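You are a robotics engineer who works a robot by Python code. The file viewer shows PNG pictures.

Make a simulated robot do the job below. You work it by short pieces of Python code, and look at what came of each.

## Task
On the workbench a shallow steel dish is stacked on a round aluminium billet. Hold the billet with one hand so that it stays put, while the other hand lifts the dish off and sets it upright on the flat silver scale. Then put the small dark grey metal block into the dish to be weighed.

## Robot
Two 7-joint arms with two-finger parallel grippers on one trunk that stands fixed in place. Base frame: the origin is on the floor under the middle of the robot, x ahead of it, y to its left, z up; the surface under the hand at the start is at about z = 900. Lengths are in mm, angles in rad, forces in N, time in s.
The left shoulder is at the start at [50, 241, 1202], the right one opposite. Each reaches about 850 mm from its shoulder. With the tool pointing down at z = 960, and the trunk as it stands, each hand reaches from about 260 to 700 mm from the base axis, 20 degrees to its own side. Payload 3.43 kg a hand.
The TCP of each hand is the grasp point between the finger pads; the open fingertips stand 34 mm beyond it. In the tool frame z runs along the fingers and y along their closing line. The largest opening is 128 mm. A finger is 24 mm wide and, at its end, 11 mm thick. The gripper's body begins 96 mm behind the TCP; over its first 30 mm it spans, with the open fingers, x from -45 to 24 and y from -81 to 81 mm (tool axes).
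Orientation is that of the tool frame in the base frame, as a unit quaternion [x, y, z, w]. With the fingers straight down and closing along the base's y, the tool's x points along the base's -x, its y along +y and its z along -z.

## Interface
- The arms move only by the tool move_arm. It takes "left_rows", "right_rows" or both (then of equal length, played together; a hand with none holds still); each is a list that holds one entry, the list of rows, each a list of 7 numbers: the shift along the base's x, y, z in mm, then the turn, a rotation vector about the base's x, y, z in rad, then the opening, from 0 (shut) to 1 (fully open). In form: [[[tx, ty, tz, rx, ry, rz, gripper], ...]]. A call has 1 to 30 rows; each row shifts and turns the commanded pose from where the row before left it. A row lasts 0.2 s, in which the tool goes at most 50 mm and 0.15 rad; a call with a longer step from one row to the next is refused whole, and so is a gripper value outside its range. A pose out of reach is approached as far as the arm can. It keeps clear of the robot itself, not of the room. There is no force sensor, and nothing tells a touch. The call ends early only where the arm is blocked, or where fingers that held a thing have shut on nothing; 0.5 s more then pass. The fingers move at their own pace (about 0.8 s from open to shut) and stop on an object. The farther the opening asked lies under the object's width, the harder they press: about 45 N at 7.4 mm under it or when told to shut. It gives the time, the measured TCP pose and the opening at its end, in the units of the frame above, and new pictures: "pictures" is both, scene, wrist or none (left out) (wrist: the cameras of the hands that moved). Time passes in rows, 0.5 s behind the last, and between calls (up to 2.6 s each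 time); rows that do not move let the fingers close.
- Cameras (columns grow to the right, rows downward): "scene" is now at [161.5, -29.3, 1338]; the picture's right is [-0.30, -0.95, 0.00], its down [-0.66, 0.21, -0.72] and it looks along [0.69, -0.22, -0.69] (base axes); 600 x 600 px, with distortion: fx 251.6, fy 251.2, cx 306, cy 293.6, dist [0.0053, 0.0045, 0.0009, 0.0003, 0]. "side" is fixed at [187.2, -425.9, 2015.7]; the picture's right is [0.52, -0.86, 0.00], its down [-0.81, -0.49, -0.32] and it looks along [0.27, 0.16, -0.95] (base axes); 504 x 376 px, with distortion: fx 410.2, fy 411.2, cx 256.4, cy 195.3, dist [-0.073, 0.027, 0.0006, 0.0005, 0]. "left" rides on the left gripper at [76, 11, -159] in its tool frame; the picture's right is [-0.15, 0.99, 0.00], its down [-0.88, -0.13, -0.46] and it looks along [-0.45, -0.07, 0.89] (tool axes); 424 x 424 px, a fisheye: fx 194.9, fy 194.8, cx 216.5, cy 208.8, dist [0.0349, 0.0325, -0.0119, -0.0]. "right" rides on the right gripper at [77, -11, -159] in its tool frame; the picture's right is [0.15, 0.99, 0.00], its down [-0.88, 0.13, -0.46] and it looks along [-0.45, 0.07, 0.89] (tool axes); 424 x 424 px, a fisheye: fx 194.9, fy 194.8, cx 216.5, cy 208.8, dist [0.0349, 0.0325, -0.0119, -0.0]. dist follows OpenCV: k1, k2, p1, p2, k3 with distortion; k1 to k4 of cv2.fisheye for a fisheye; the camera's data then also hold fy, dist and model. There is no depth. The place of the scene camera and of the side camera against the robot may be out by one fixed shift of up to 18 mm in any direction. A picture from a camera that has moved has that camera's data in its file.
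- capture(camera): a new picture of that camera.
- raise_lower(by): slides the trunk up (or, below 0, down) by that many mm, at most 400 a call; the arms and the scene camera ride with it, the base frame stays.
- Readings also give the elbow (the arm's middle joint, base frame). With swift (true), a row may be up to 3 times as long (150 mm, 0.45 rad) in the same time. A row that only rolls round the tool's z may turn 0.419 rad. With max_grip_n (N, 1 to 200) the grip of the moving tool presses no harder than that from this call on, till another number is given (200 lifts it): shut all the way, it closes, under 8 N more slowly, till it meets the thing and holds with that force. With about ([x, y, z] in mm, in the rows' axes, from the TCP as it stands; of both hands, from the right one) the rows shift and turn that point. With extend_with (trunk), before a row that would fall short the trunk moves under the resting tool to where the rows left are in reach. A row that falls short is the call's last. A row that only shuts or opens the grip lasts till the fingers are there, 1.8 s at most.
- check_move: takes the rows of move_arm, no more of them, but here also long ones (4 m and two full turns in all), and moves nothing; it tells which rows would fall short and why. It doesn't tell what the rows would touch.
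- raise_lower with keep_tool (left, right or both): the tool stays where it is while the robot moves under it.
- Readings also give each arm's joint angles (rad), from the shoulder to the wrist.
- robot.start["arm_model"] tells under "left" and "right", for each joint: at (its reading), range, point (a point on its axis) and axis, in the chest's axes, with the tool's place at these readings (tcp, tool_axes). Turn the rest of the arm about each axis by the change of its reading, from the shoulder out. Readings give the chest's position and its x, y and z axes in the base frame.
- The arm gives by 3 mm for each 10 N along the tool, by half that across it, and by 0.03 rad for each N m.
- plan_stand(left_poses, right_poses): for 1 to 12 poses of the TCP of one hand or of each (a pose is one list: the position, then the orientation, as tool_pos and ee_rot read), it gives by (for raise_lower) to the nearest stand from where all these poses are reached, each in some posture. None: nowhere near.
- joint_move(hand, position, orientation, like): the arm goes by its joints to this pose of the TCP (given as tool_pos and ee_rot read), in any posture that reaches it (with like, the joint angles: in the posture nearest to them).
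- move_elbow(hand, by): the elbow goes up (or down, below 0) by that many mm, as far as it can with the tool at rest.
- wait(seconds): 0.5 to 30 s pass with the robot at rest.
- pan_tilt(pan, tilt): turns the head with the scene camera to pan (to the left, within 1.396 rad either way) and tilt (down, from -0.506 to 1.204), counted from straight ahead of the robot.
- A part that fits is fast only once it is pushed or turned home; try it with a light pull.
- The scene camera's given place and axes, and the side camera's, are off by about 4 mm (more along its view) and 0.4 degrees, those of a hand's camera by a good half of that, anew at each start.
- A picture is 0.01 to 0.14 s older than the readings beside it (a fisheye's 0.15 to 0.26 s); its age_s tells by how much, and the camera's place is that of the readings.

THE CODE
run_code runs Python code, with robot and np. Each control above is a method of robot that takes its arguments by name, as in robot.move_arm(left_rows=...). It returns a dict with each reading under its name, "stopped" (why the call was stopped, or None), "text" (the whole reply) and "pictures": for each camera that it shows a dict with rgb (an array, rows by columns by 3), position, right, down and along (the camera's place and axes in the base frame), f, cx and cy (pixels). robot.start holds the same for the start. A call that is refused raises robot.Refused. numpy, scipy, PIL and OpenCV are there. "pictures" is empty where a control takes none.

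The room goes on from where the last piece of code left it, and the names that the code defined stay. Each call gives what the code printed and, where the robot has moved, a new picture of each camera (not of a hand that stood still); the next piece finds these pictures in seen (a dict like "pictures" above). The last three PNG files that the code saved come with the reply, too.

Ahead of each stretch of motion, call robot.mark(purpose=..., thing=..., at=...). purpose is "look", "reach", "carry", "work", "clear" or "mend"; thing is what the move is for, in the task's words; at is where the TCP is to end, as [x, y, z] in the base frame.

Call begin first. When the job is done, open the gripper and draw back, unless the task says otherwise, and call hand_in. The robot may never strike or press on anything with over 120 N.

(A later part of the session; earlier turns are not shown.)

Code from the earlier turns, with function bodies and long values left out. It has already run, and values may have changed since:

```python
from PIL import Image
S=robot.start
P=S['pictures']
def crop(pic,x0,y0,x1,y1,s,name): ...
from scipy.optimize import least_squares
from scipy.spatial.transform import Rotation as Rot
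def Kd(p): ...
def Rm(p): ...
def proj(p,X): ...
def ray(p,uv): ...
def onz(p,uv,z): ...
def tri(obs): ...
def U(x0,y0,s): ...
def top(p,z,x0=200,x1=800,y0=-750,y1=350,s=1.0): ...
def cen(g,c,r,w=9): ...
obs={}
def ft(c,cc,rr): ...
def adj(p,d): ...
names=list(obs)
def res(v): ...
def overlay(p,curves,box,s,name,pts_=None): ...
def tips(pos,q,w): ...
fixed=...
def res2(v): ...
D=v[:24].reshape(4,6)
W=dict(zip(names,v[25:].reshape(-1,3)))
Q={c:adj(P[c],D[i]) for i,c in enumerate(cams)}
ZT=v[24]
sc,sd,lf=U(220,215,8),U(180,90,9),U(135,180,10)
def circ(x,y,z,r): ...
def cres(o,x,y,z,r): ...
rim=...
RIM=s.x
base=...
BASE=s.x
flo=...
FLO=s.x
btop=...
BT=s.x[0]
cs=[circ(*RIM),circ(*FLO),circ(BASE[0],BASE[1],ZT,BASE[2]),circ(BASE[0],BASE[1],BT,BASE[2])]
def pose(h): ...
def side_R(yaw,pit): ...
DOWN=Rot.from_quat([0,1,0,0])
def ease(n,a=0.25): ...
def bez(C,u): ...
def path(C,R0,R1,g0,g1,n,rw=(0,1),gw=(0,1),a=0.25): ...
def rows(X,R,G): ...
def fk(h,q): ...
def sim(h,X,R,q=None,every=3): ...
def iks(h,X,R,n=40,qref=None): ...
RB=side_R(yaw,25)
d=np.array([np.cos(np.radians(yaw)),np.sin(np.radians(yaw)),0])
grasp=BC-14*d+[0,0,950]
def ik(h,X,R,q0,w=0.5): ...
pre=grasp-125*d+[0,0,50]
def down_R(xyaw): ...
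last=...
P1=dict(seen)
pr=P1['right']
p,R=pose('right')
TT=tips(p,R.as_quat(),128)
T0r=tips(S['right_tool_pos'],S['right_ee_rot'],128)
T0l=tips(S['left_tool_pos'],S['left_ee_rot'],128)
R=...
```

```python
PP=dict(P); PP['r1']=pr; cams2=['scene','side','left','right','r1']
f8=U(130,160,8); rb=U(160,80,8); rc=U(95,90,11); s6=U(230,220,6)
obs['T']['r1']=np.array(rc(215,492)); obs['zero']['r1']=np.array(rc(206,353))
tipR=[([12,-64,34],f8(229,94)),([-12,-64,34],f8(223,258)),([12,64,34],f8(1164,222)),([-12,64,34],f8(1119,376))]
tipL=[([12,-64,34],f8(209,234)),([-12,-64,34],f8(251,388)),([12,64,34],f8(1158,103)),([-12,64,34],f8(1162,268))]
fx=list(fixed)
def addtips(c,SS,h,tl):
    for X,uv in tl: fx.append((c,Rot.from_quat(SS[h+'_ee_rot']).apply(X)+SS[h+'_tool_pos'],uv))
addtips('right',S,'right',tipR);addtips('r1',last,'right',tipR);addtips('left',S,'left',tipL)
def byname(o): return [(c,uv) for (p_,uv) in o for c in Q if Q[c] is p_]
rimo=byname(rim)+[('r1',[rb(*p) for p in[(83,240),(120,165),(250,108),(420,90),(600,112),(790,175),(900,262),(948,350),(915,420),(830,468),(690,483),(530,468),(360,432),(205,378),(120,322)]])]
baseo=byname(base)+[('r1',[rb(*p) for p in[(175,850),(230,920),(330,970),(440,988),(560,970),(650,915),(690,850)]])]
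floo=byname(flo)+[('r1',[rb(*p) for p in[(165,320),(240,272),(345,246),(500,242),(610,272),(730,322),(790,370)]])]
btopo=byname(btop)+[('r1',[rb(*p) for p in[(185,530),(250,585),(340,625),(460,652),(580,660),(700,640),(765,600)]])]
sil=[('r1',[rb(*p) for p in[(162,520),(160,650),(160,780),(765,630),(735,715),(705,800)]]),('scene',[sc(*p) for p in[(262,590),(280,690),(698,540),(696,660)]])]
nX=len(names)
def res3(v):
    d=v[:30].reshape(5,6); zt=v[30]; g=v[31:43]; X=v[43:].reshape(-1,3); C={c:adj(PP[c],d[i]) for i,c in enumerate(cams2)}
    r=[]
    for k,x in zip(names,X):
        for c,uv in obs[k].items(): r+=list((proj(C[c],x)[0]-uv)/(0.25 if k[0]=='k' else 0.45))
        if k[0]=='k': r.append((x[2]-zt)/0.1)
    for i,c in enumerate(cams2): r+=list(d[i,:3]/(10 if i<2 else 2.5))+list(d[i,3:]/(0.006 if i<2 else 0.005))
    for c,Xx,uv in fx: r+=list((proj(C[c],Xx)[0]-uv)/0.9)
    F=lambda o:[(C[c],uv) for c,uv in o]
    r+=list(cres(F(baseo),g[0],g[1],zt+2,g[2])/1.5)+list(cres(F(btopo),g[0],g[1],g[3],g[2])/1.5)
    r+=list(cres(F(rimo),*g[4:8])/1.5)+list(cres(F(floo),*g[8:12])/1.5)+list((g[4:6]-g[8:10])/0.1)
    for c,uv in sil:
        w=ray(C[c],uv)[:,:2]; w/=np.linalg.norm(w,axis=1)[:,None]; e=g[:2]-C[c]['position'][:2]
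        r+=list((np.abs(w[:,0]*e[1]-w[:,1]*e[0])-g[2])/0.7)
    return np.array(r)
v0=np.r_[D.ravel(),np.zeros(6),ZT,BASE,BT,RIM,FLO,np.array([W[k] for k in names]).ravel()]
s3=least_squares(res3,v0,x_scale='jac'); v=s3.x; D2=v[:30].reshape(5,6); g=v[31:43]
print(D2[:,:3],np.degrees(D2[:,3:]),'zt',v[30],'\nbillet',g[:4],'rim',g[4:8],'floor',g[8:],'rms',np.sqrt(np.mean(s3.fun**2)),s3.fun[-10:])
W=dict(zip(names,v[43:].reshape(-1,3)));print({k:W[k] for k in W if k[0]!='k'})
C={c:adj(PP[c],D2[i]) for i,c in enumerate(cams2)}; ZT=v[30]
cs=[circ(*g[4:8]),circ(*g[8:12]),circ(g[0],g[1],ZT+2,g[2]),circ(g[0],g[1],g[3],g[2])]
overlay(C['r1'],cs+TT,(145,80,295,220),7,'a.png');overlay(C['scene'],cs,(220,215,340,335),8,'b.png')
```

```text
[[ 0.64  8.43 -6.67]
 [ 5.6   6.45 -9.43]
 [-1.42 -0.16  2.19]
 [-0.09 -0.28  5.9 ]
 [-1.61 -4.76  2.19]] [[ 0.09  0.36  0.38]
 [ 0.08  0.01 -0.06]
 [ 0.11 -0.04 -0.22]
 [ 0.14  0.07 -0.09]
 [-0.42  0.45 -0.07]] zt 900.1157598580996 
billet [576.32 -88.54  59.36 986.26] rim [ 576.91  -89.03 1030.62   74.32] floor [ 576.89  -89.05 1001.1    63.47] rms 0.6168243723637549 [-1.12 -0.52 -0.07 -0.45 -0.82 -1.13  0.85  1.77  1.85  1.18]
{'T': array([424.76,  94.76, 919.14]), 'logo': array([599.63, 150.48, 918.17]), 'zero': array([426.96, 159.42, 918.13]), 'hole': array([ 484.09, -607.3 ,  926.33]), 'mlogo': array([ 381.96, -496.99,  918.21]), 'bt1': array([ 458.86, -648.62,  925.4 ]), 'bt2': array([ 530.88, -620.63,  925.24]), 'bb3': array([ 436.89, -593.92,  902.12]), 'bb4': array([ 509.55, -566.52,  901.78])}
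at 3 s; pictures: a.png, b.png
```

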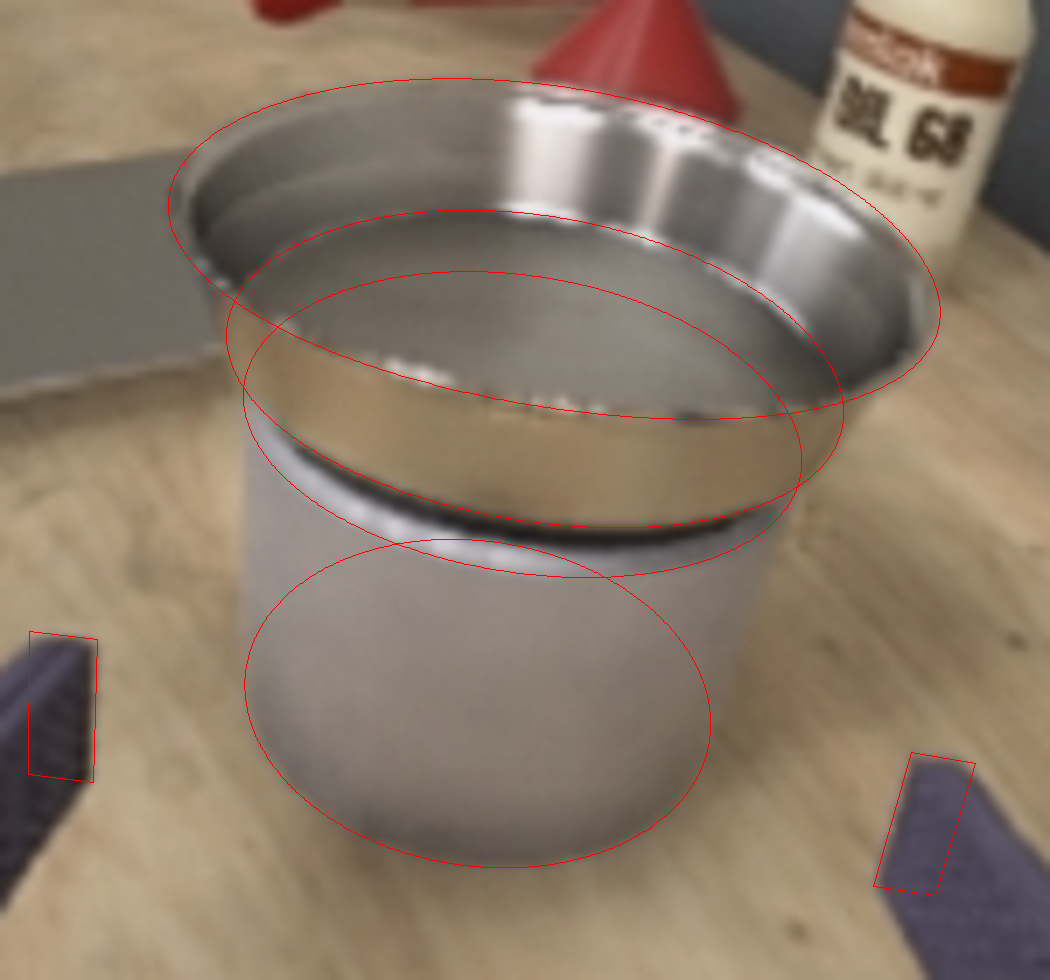

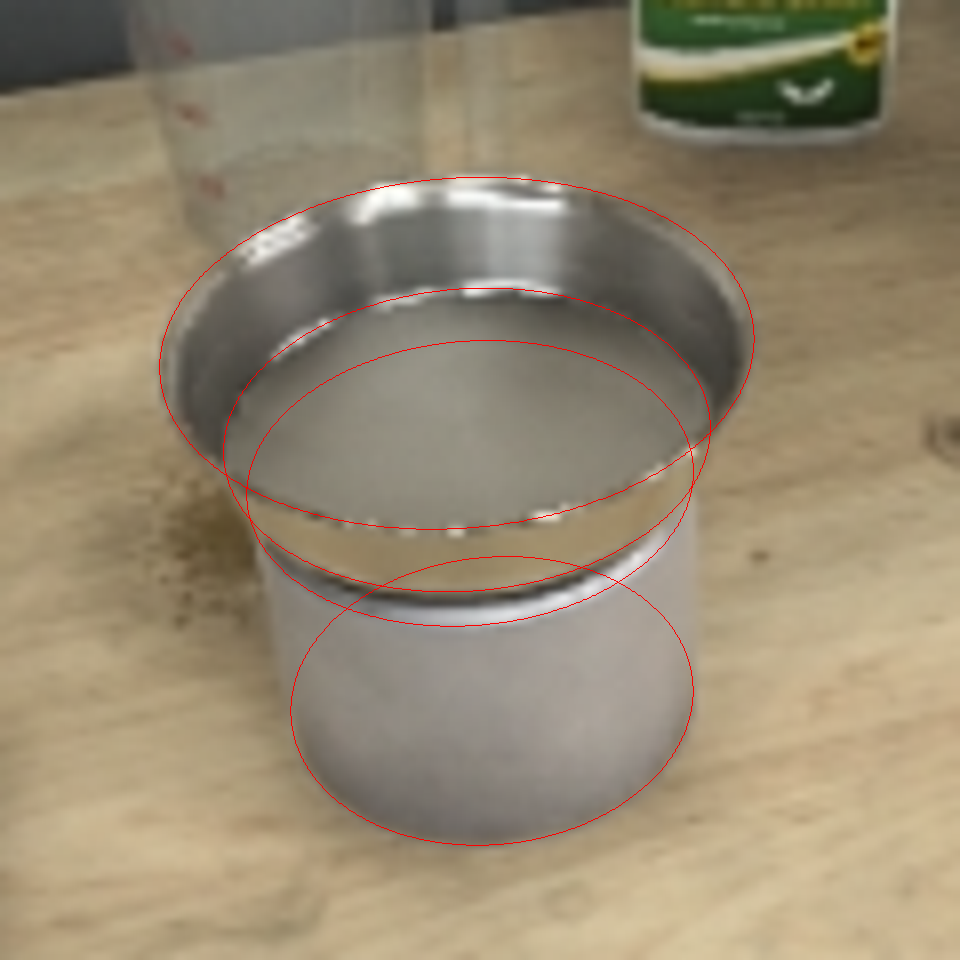

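```python
ims=[robot.capture(camera='right')['pictures']['right'] for _ in range(4)]
avg=np.mean([i['rgb'].astype(float) for i in ims],0); pa=dict(C['r1']); pa['rgb']=avg
DC=g[4:6].copy()
def cone(r0,z0,ang,zs): return [circ(DC[0],DC[1],z,r0+(z-z0)*np.tan(np.radians(ang))) for z in zs]
a1=overlay(pa,[],(160,95,200,155),14,None);a2=overlay(pa,[],(245,105,285,165),14,None)
Image.fromarray(np.hstack([np.array(a1),np.array(a2)])).save('a.png')
inner=[rb(*p) for p in[(102,245),(135,180),(250,128),(420,108),(600,135),(780,200),(880,275),(920,360)]]
for z in(1026,1028,1030):
    X=onz(pa,inner,z); print(z,np.hypot(*(X[:,:2]-DC).T))
```

```text
1026 [69.78 71.95 73.31 76.32 74.22 74.07 71.93 69.79]
1028 [69.59 69.9  69.24 70.8  68.52 69.47 69.06 69.07]
1030 [69.67 68.15 65.35 65.31 62.82 65.02 66.45 68.64]
at 3 s; pictures: a.png
```

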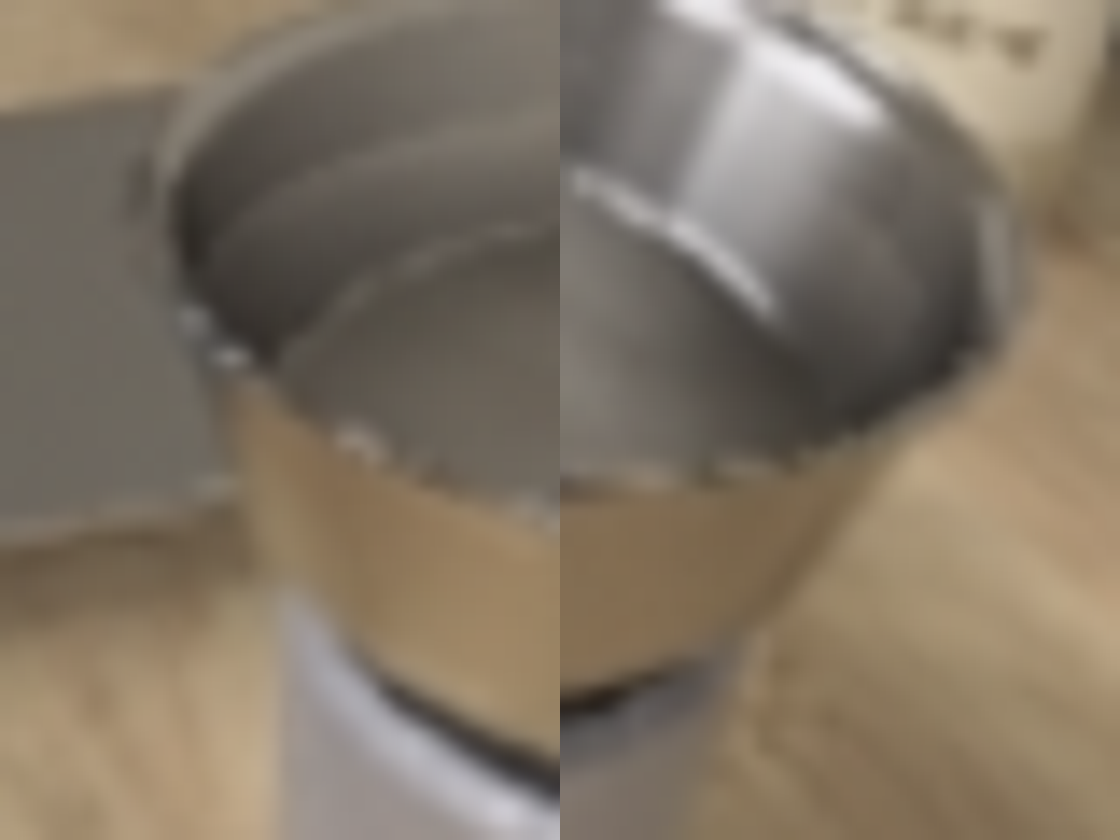

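```python
BC=np.array([576.5,-88.7,0]); grasp=BC-14*d+[0,0,950]
RL=Rot.from_euler('x',-16,degrees=True)*DOWN; zl=RL.as_matrix()[:,2]
gl=np.array([DC[0],DC[1]+73.5,1037]); prel=gl-60*zl
pl,Rl=pose('left'); pr_,Rr=pose('right')
n=13
Lp=path([pl,prel-90*zl,prel],Rl,RL,1,0.34,n,rw=(0,0.9),gw=(0,0.8)); Lr=rows(*Lp)
Rr_=rows(*path([pr_,grasp-70*d+[0,0,22],grasp],Rr,RB,1,1,n))
put=gl+[522-DC[0],150-DC[1],-72]
more=rows(*path([prel,gl],RL,RL,.34,.34,2))+rows(*path([gl,gl+[0,0,70],put+[0,0,140],put],RL,RL,.34,.34,12))
print(robot.check_move(left_rows=[Lr+more],right_rows=[Rr_+[[0,0,0,0,0,0,1]]*len(more)])['text'])
q=sim('left',*Lp[:2])
```

```text
rows 13 max step 29.1 0.029
rows 13 max step 12.5 0.0
rows 2 max step 30.0 0.0
rows 12 max step 33.1 0.0
every row is in reach
0 [ 369.   48. 1306.] [ 2.29  0.26 -1.43  1.34 -0.91  1.99 -1.86] err 0.0 elbow [ 277.  301. 1408.]
3 [ 414.   43. 1278.] [ 2.21  0.26 -1.47  1.28 -0.99  1.92 -1.96] err 0.0 elbow [ 294.  301. 1387.]
6 [ 484.   33. 1227.] [ 2.07  0.23 -1.52  1.15 -1.1   1.79 -2.12] err 0.0 elbow [ 318.  292. 1353.]
9 [ 546.   20. 1167.] [ 1.93  0.17 -1.55  0.97 -1.16  1.66 -2.27] err 0.1 elbow [ 339.  275. 1314.]
12 [ 577.    3. 1101.] [ 1.81  0.13 -1.58  0.89 -1.2   1.54 -2.35] err 0.0 elbow [ 352.  261. 1276.]
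13 [ 577.    1. 1095.] [ 1.8   0.12 -1.58  0.89 -1.21  1.52 -2.35] err 0.0 elbow [ 353.  260. 1273.]
at 3 s; pictures: scene, side
```

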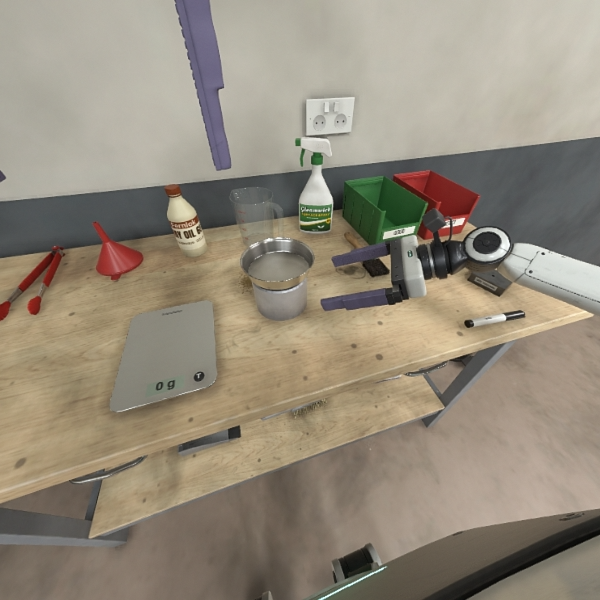

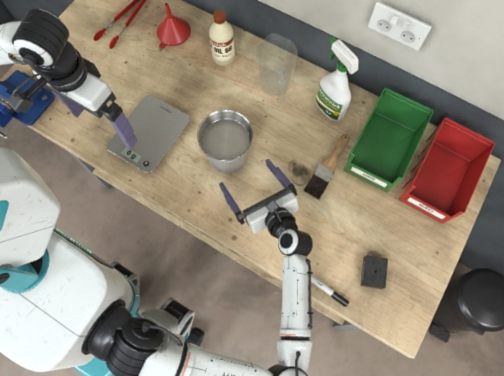

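```python
robot.mark(purpose='reach',thing='round aluminium billet',at=[float(a) for a in grasp])
last=robot.move_arm(right_rows=[rows(*path([pr_,grasp-70*d+[0,0,22],grasp],Rr,RB,1,1,9,a=0.35))])
print(last['text'])
def handcam(p,ref,dd):
    # carry a correction found for picture ref over to picture p of the same hand camera
    M=Rm(p).T@Rm(ref); return adj(p,np.r_[M@dd[:3],M@dd[3:]])
p2=robot.capture(camera='right')['pictures']['right']; s2=robot.capture(camera='scene')['pictures']['scene']
p,R=pose('right');TT=tips(p,R.as_quat(),128)
overlay(handcam(p2,pr,D2[4]),cs+TT,(80,30,360,280),4,'a.png');overlay(adj(s2,D2[0]),cs+TT,(220,220,380,340),6,'b.png')
```

```text
rows 9 max step 19.8 0.001
t: 5.4
left_tool_pos: [369.2, 48.5, 1305.7]
left_ee_rot: [0.0, 1.0, 0.0, 0.0]
left_gripper_width: 128.2
left_joint angles: [2.293, 0.257, -1.433, 1.335, -0.909, 1.995, -1.864]
left_elbow: [277.3, 299.5, 1406.9]
right_tool_pos: [568.4, -102.9, 949.7]
right_ee_rot: [0.73, 0.421, 0.466, -0.269]
right_gripper_width: 127.9
right_joint angles: [0.752, 0.813, -0.915, 1.656, 1.707, -0.613, 2.402]
right_elbow: [211.4, -454.9, 1046.3]
right joints allow a turn about the tool's z of: [1.396, -5.411]
trunk travel left (down, up): [-373.0, 28.0]
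chest position: [0.5, 0.5, 1203.8]
chest axes: [[1.0, 0.0, 0.0], [0.0, 1.0, 0.0], [0.0, 0.0, 1.0]]
head pan, tilt: [-0.309, 0.766]
at 5 s; pictures: scene, right, side, a.png, b.png
```

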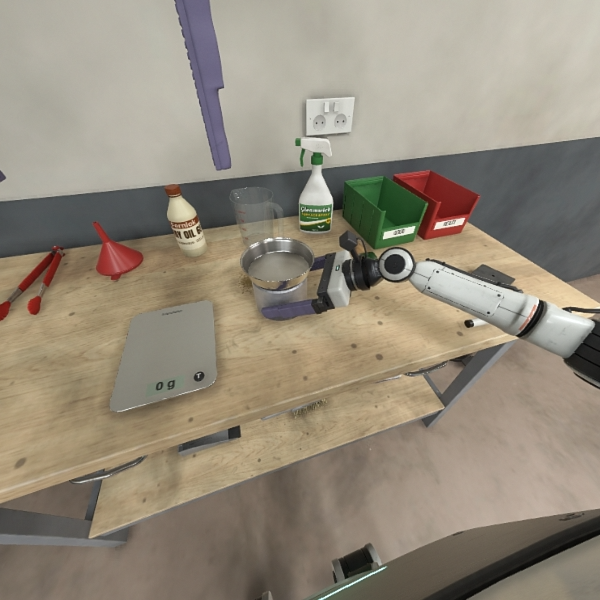

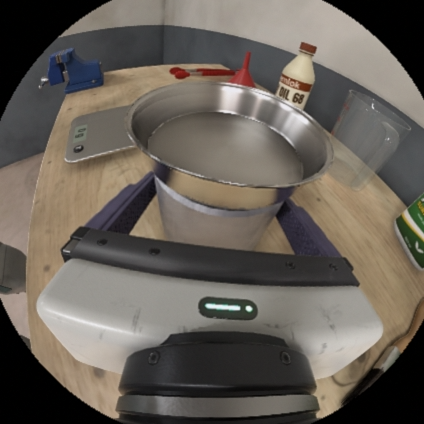

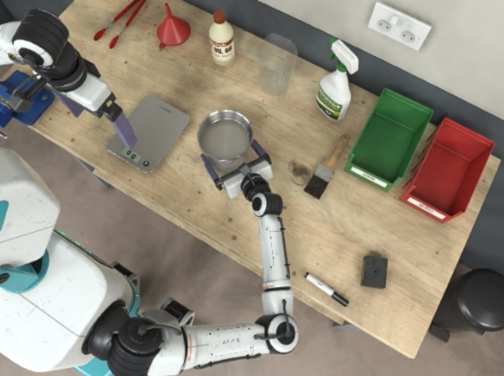

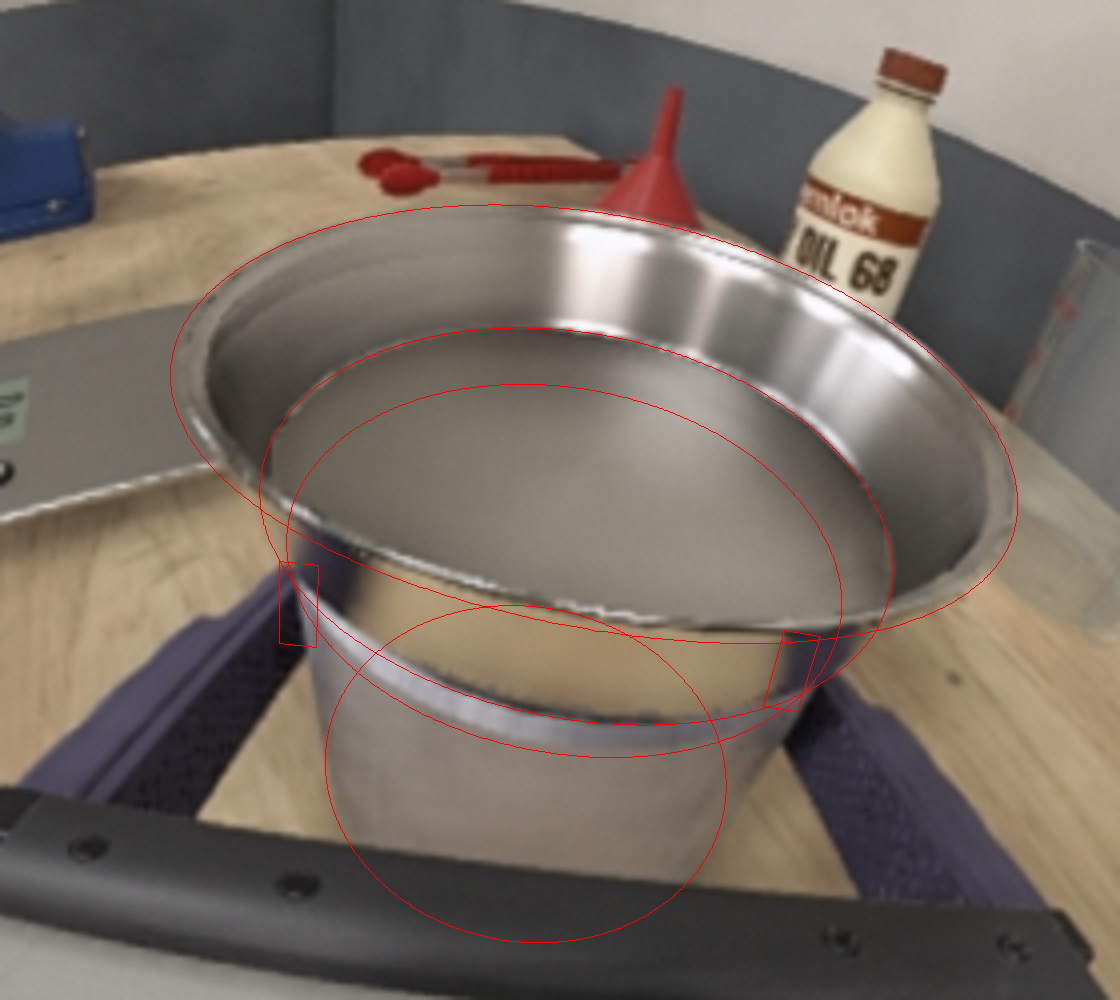

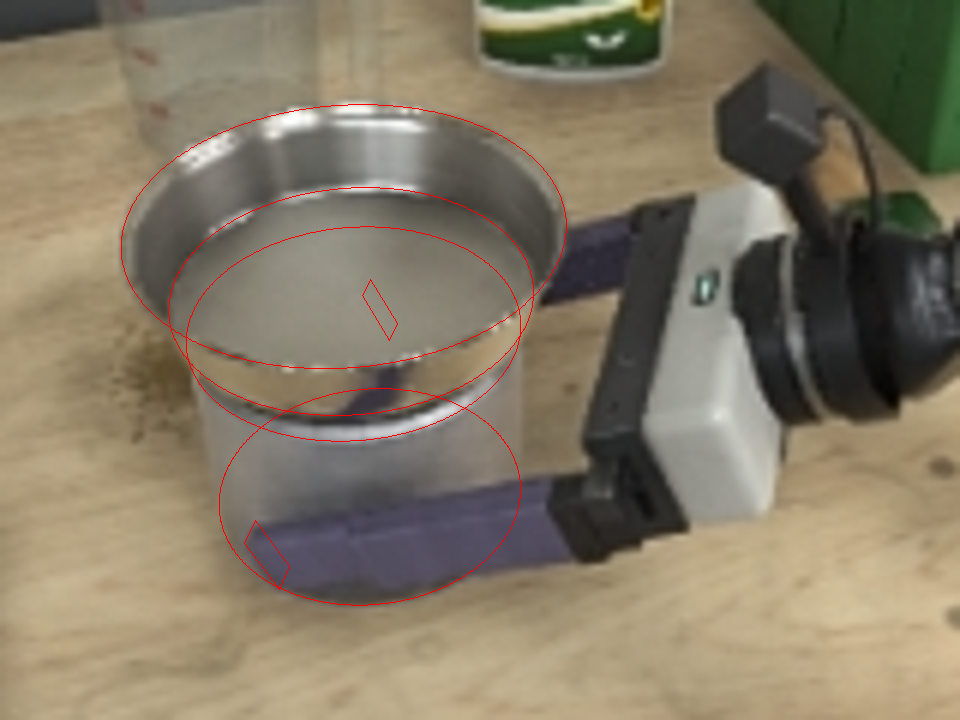

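```python
last=robot.move_arm(right_rows=[[[0,0,0,0,0,0,0.0]]],max_grip_n=45)
print(last['stopped'],last['right_tool_pos'],last['right_gripper_width'])
assert 110<last['right_gripper_width']<124
robot.mark(purpose='reach',thing='shallow steel dish',at=[float(a) for a in gl])
pl,Rl=pose('left')
last=robot.move_arm(left_rows=[rows(*path([pl,prel-90*zl,prel],Rl,RL,1,0.34,11,rw=(0,0.9),gw=(0,0.8)))])
print(last['text'])
def look(box_l=(110,110,330,330),box_s=(170,170,340,340),extra=[]):
    global cl,cr_,cS
    cl=handcam(robot.capture(camera='left')['pictures']['left'],P['left'],D2[2]); cr_=handcam(robot.capture(camera='right')['pictures']['right'],pr,D2[4]); cS=adj(robot.capture(camera='scene')['pictures']['scene'],D2[0])
    p,R=pose('left');TT=tips(p,R.as_quat(),last['left_gripper_width'])
    overlay(cl,extra+TT,box_l,4,'a.png');overlay(cS,extra+TT,box_s,5,'b.png');overlay(cr_,extra+TT,(60,20,340,260),4,'c.png')
look(box_l=(60,90,320,300),extra=cs+tips(gl,RL.as_quat(),43))
```

```text
None [570.0, -102.5, 949.8] 119.5
rows 11 max step 34.2 0.034
t: 9.2
left_tool_pos: [575.7, 1.1, 1093.7]
left_ee_rot: [0.002, 0.991, -0.137, 0.0]
left_gripper_width: 43.2
left_joint angles: [1.852, 0.124, -1.703, 0.901, -1.096, 1.477, -2.372]
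left_elbow: [348.0, 261.5, 1282.9]
right_tool_pos: [568.1, -103.2, 950.2]
right_ee_rot: [0.73, 0.421, 0.466, -0.269]
right_gripper_width: 119.5
right_joint angles: [0.75, 0.815, -0.915, 1.66, 1.702, -0.609, 2.407]
right_elbow: [213.8, -458.1, 1043.9]
left joints allow a turn about the tool's z of: [0.698, -5.585]
trunk travel left (down, up): [-373.0, 28.0]
chest position: [0.4, -0.8, 1202.3]
chest axes: [[1.0, 0.0, -0.0001], [0.0, 1.0, 0.0001], [0.0001, -0.0001, 1.0]]
head pan, tilt: [-0.309, 0.766]
at 9 s; pictures: scene, right, left, side, a.png, b.png, c.png
```

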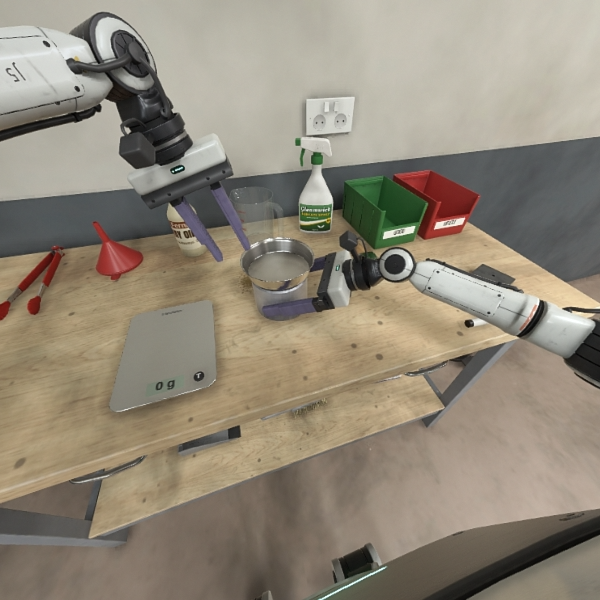

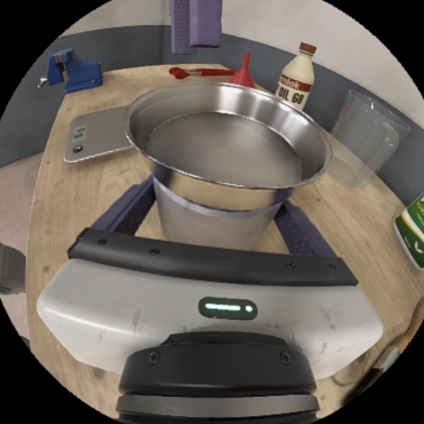

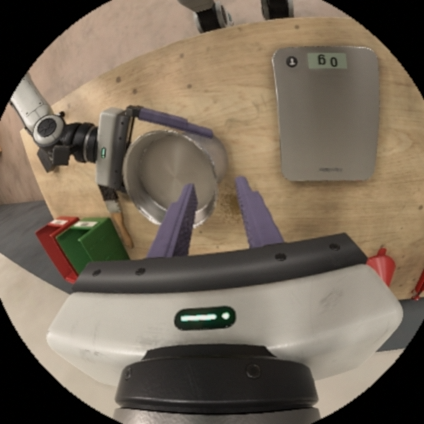

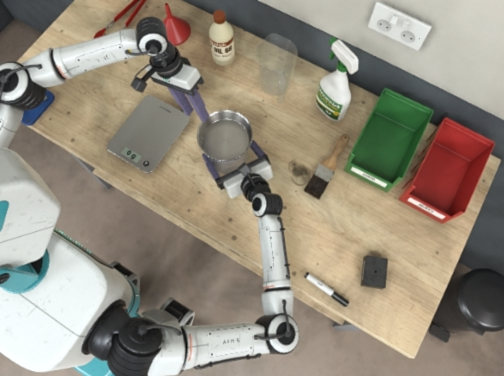

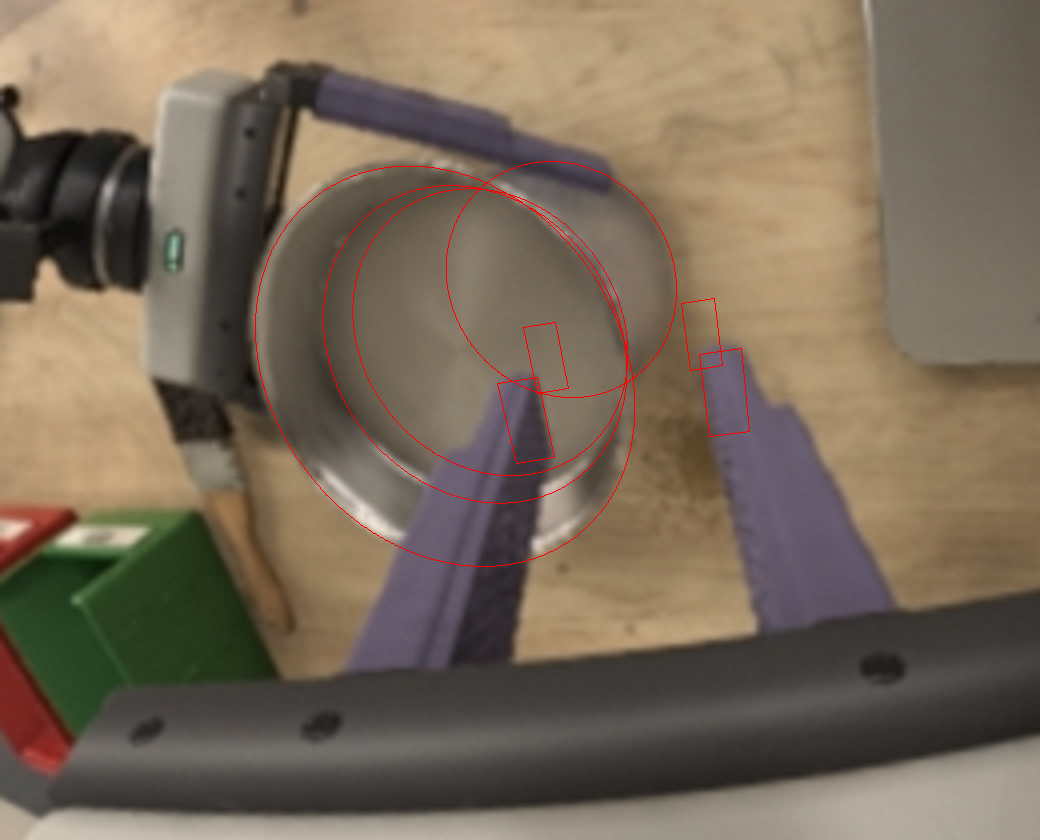

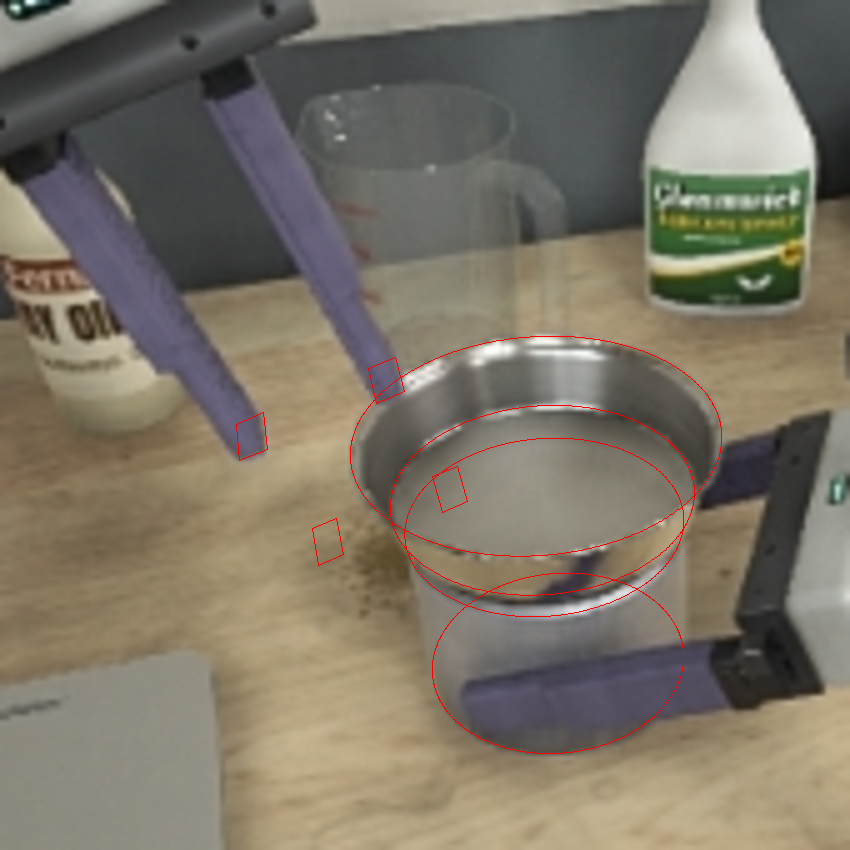

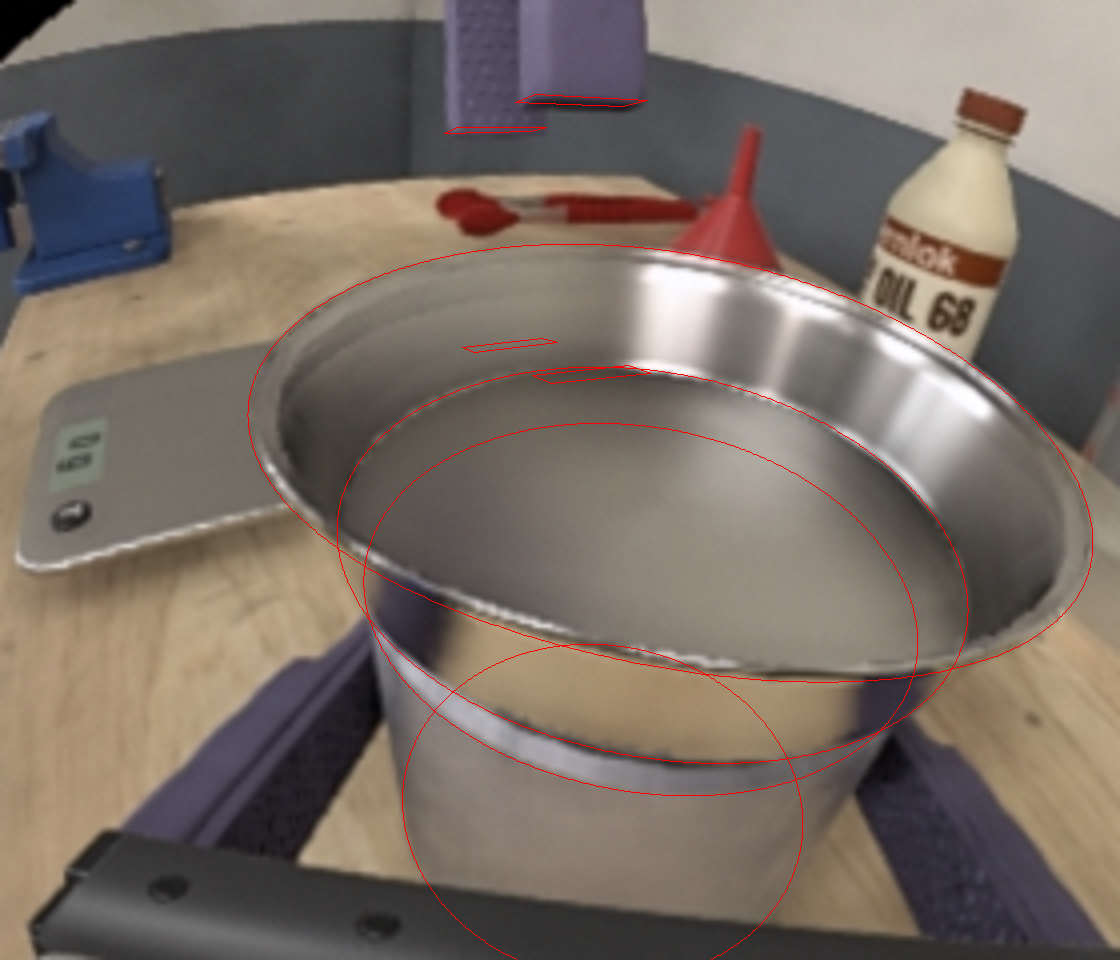

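```python
gl=np.array([576.8,DC[1]+73.5,1038.]); pl,Rl=pose('left')
robot.mark(purpose='reach',thing='shallow steel dish',at=[float(a) for a in gl])
r_=rows(*path([pl,gl],RL,RL,0.34,0.18,5,gw=(0.3,1),a=0.45))+[[0,0,0,0,0,0,0.0]]
last=robot.move_arm(left_rows=[r_],max_grip_n=45)
print(last['text'])
look(box_l=(60,90,320,300),extra=cs)
```

```text
rows 5 max step 17.0 0.0
t: 11.3
left_tool_pos: [577.2, -14.4, 1043.5]
left_ee_rot: [-0.001, 0.989, -0.146, 0.001]
left_gripper_width: 2.5
left_joint angles: [1.765, 0.112, -1.719, 0.927, -1.134, 1.375, -2.354]
left_elbow: [355.4, 254.2, 1256.9]
right_tool_pos: [567.7, -103.0, 950.2]
right_ee_rot: [0.73, 0.421, 0.466, -0.269]
right_gripper_width: 119.5
right_joint angles: [0.752, 0.813, -0.915, 1.658, 1.702, -0.611, 2.405]
right_elbow: [213.8, -458.1, 1043.9]
left joints allow a turn about the tool's z of: [0.698, -5.585]
trunk travel left (down, up): [-373.0, 28.0]
chest position: [-1.4, -0.1, 1201.8]
chest axes: [[1.0, 0.0, 0.0006], [0.0, 1.0, 0.0], [-0.0006, 0.0, 1.0]]
head pan, tilt: [-0.309, 0.766]
at 11 s; pictures: scene, left, side, a.png, b.png, c.png
```

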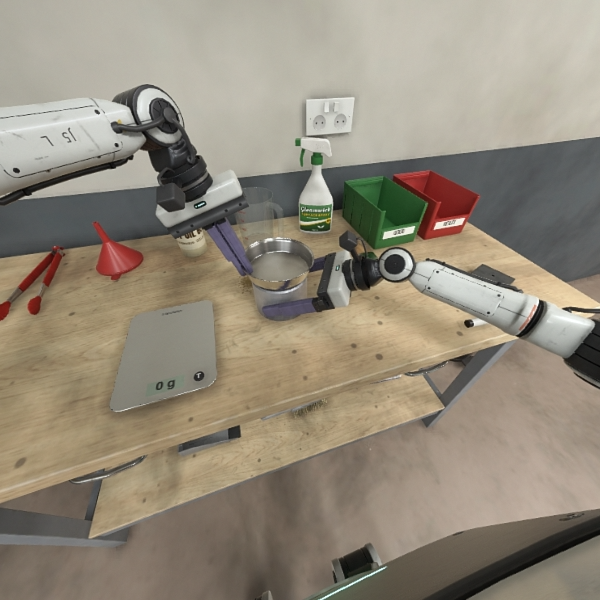

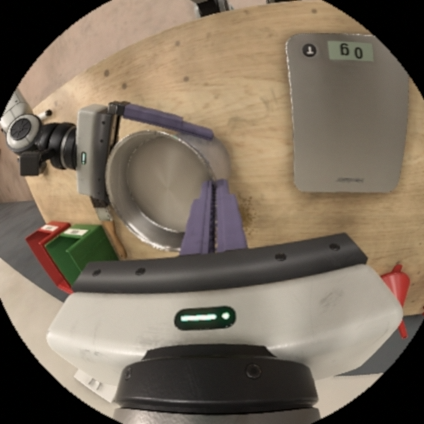

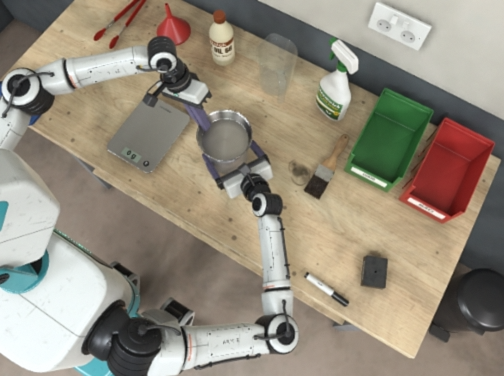

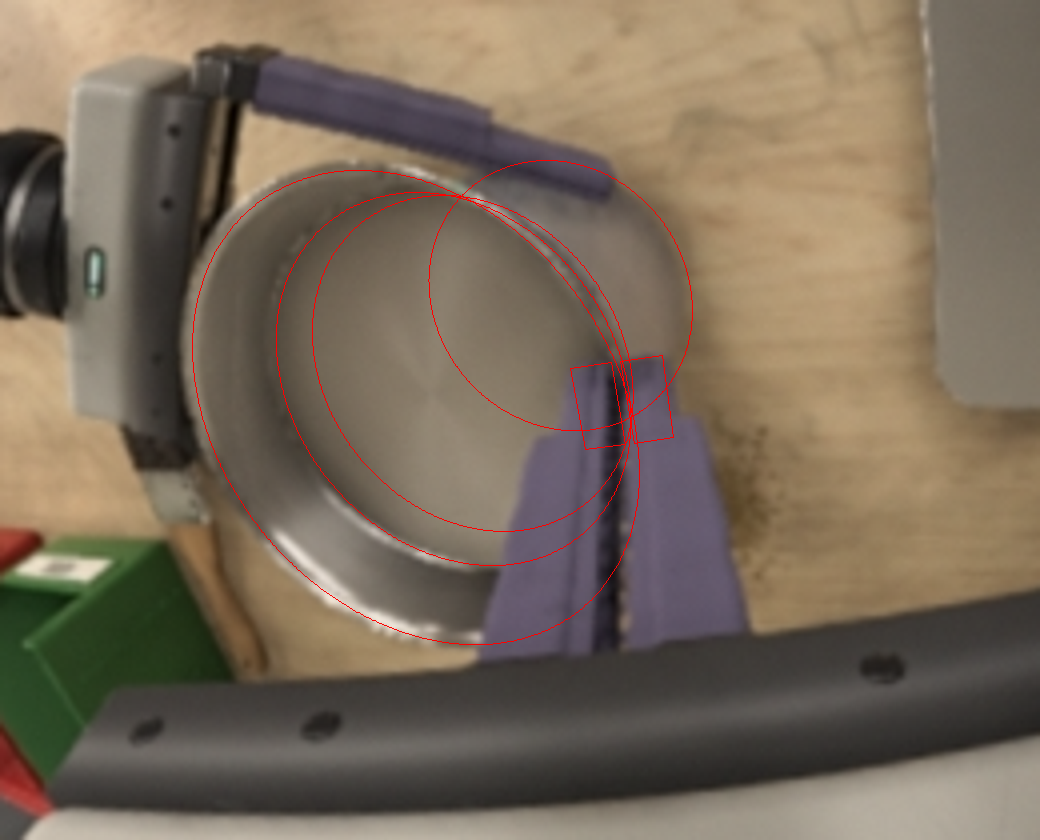

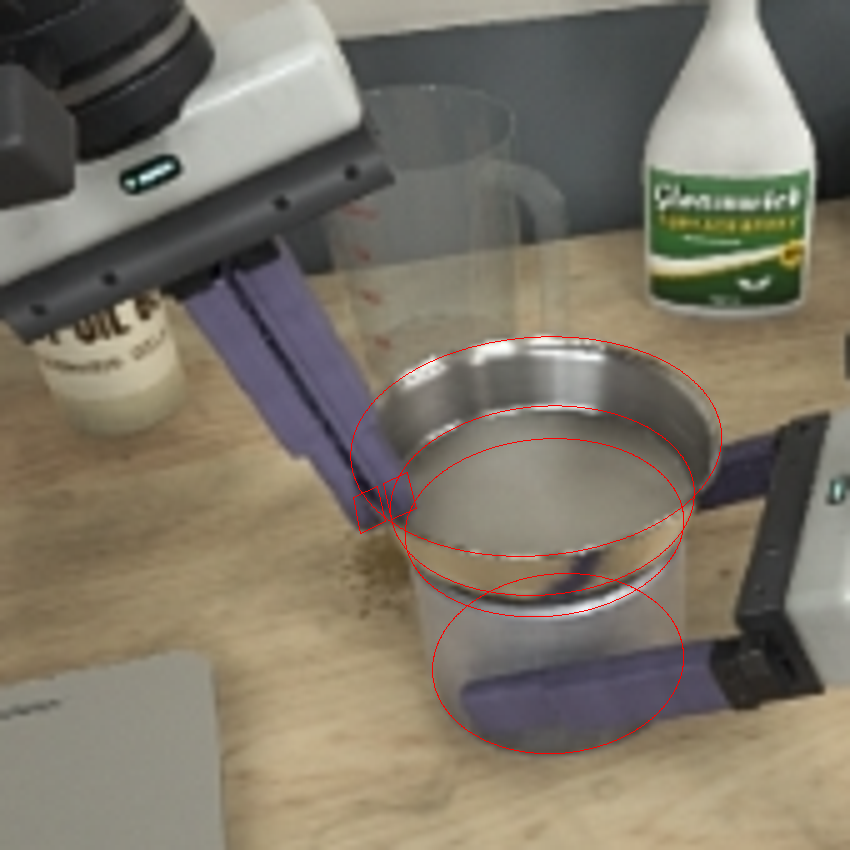

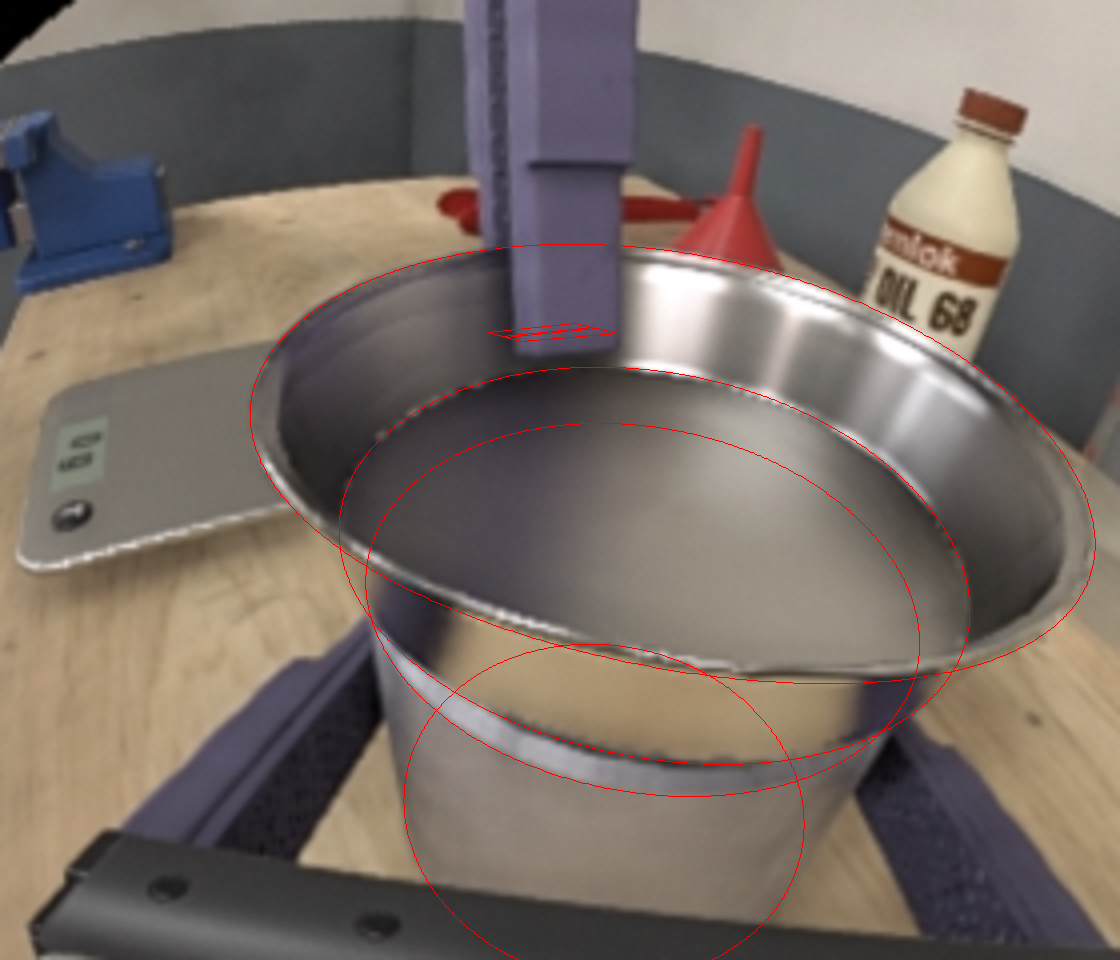

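```python
grab=last; grab_imgs=(cl,cr_,cS)
SCc=np.array([522,150.])
robot.mark(purpose='carry',thing='shallow steel dish',at=[522,223.5,965])
r_=rows(*path([gl,gl+[0,0,35],gl+[-2,10,48]],RL,RL,0,0,5,a=0.45))
last=robot.move_arm(left_rows=[r_])
print(last['text'])
dp=np.array(last['left_tool_pos'])-np.array(grab['left_tool_pos']);print(dp)
look(box_l=(60,90,320,300),extra=[cs[0]+dp,cs[1]+dp,cs[2],cs[3]])
```

```text
rows 5 max step 14.6 0.0
t: 12.8
left_tool_pos: [575.5, -4.3, 1085.8]
left_ee_rot: [-0.001, 0.991, -0.137, 0.0]
left_gripper_width: 2.4
left_joint angles: [1.833, 0.106, -1.691, 0.888, -1.117, 1.473, -2.36]
left_elbow: [348.6, 257.2, 1280.3]
right_tool_pos: [567.7, -103.0, 950.2]
right_ee_rot: [0.73, 0.422, 0.465, -0.269]
right_gripper_width: 119.5
right_joint angles: [0.75, 0.815, -0.915, 1.662, 1.703, -0.609, 2.405]
right_elbow: [213.8, -458.1, 1043.9]
left joints allow a turn about the tool's z of: [0.524, -5.585]
trunk travel left (down, up): [-373.0, 28.0]
chest position: [-0.1, -0.3, 1202.2]
chest axes: [[1.0, 0.0, -0.0001], [0.0, 1.0, 0.0], [0.0001, 0.0, 1.0]]
head pan, tilt: [-0.309, 0.766]
[-1.7 10.1 42.3]
at 13 s; pictures: scene, left, side, a.png, b.png, c.png
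```

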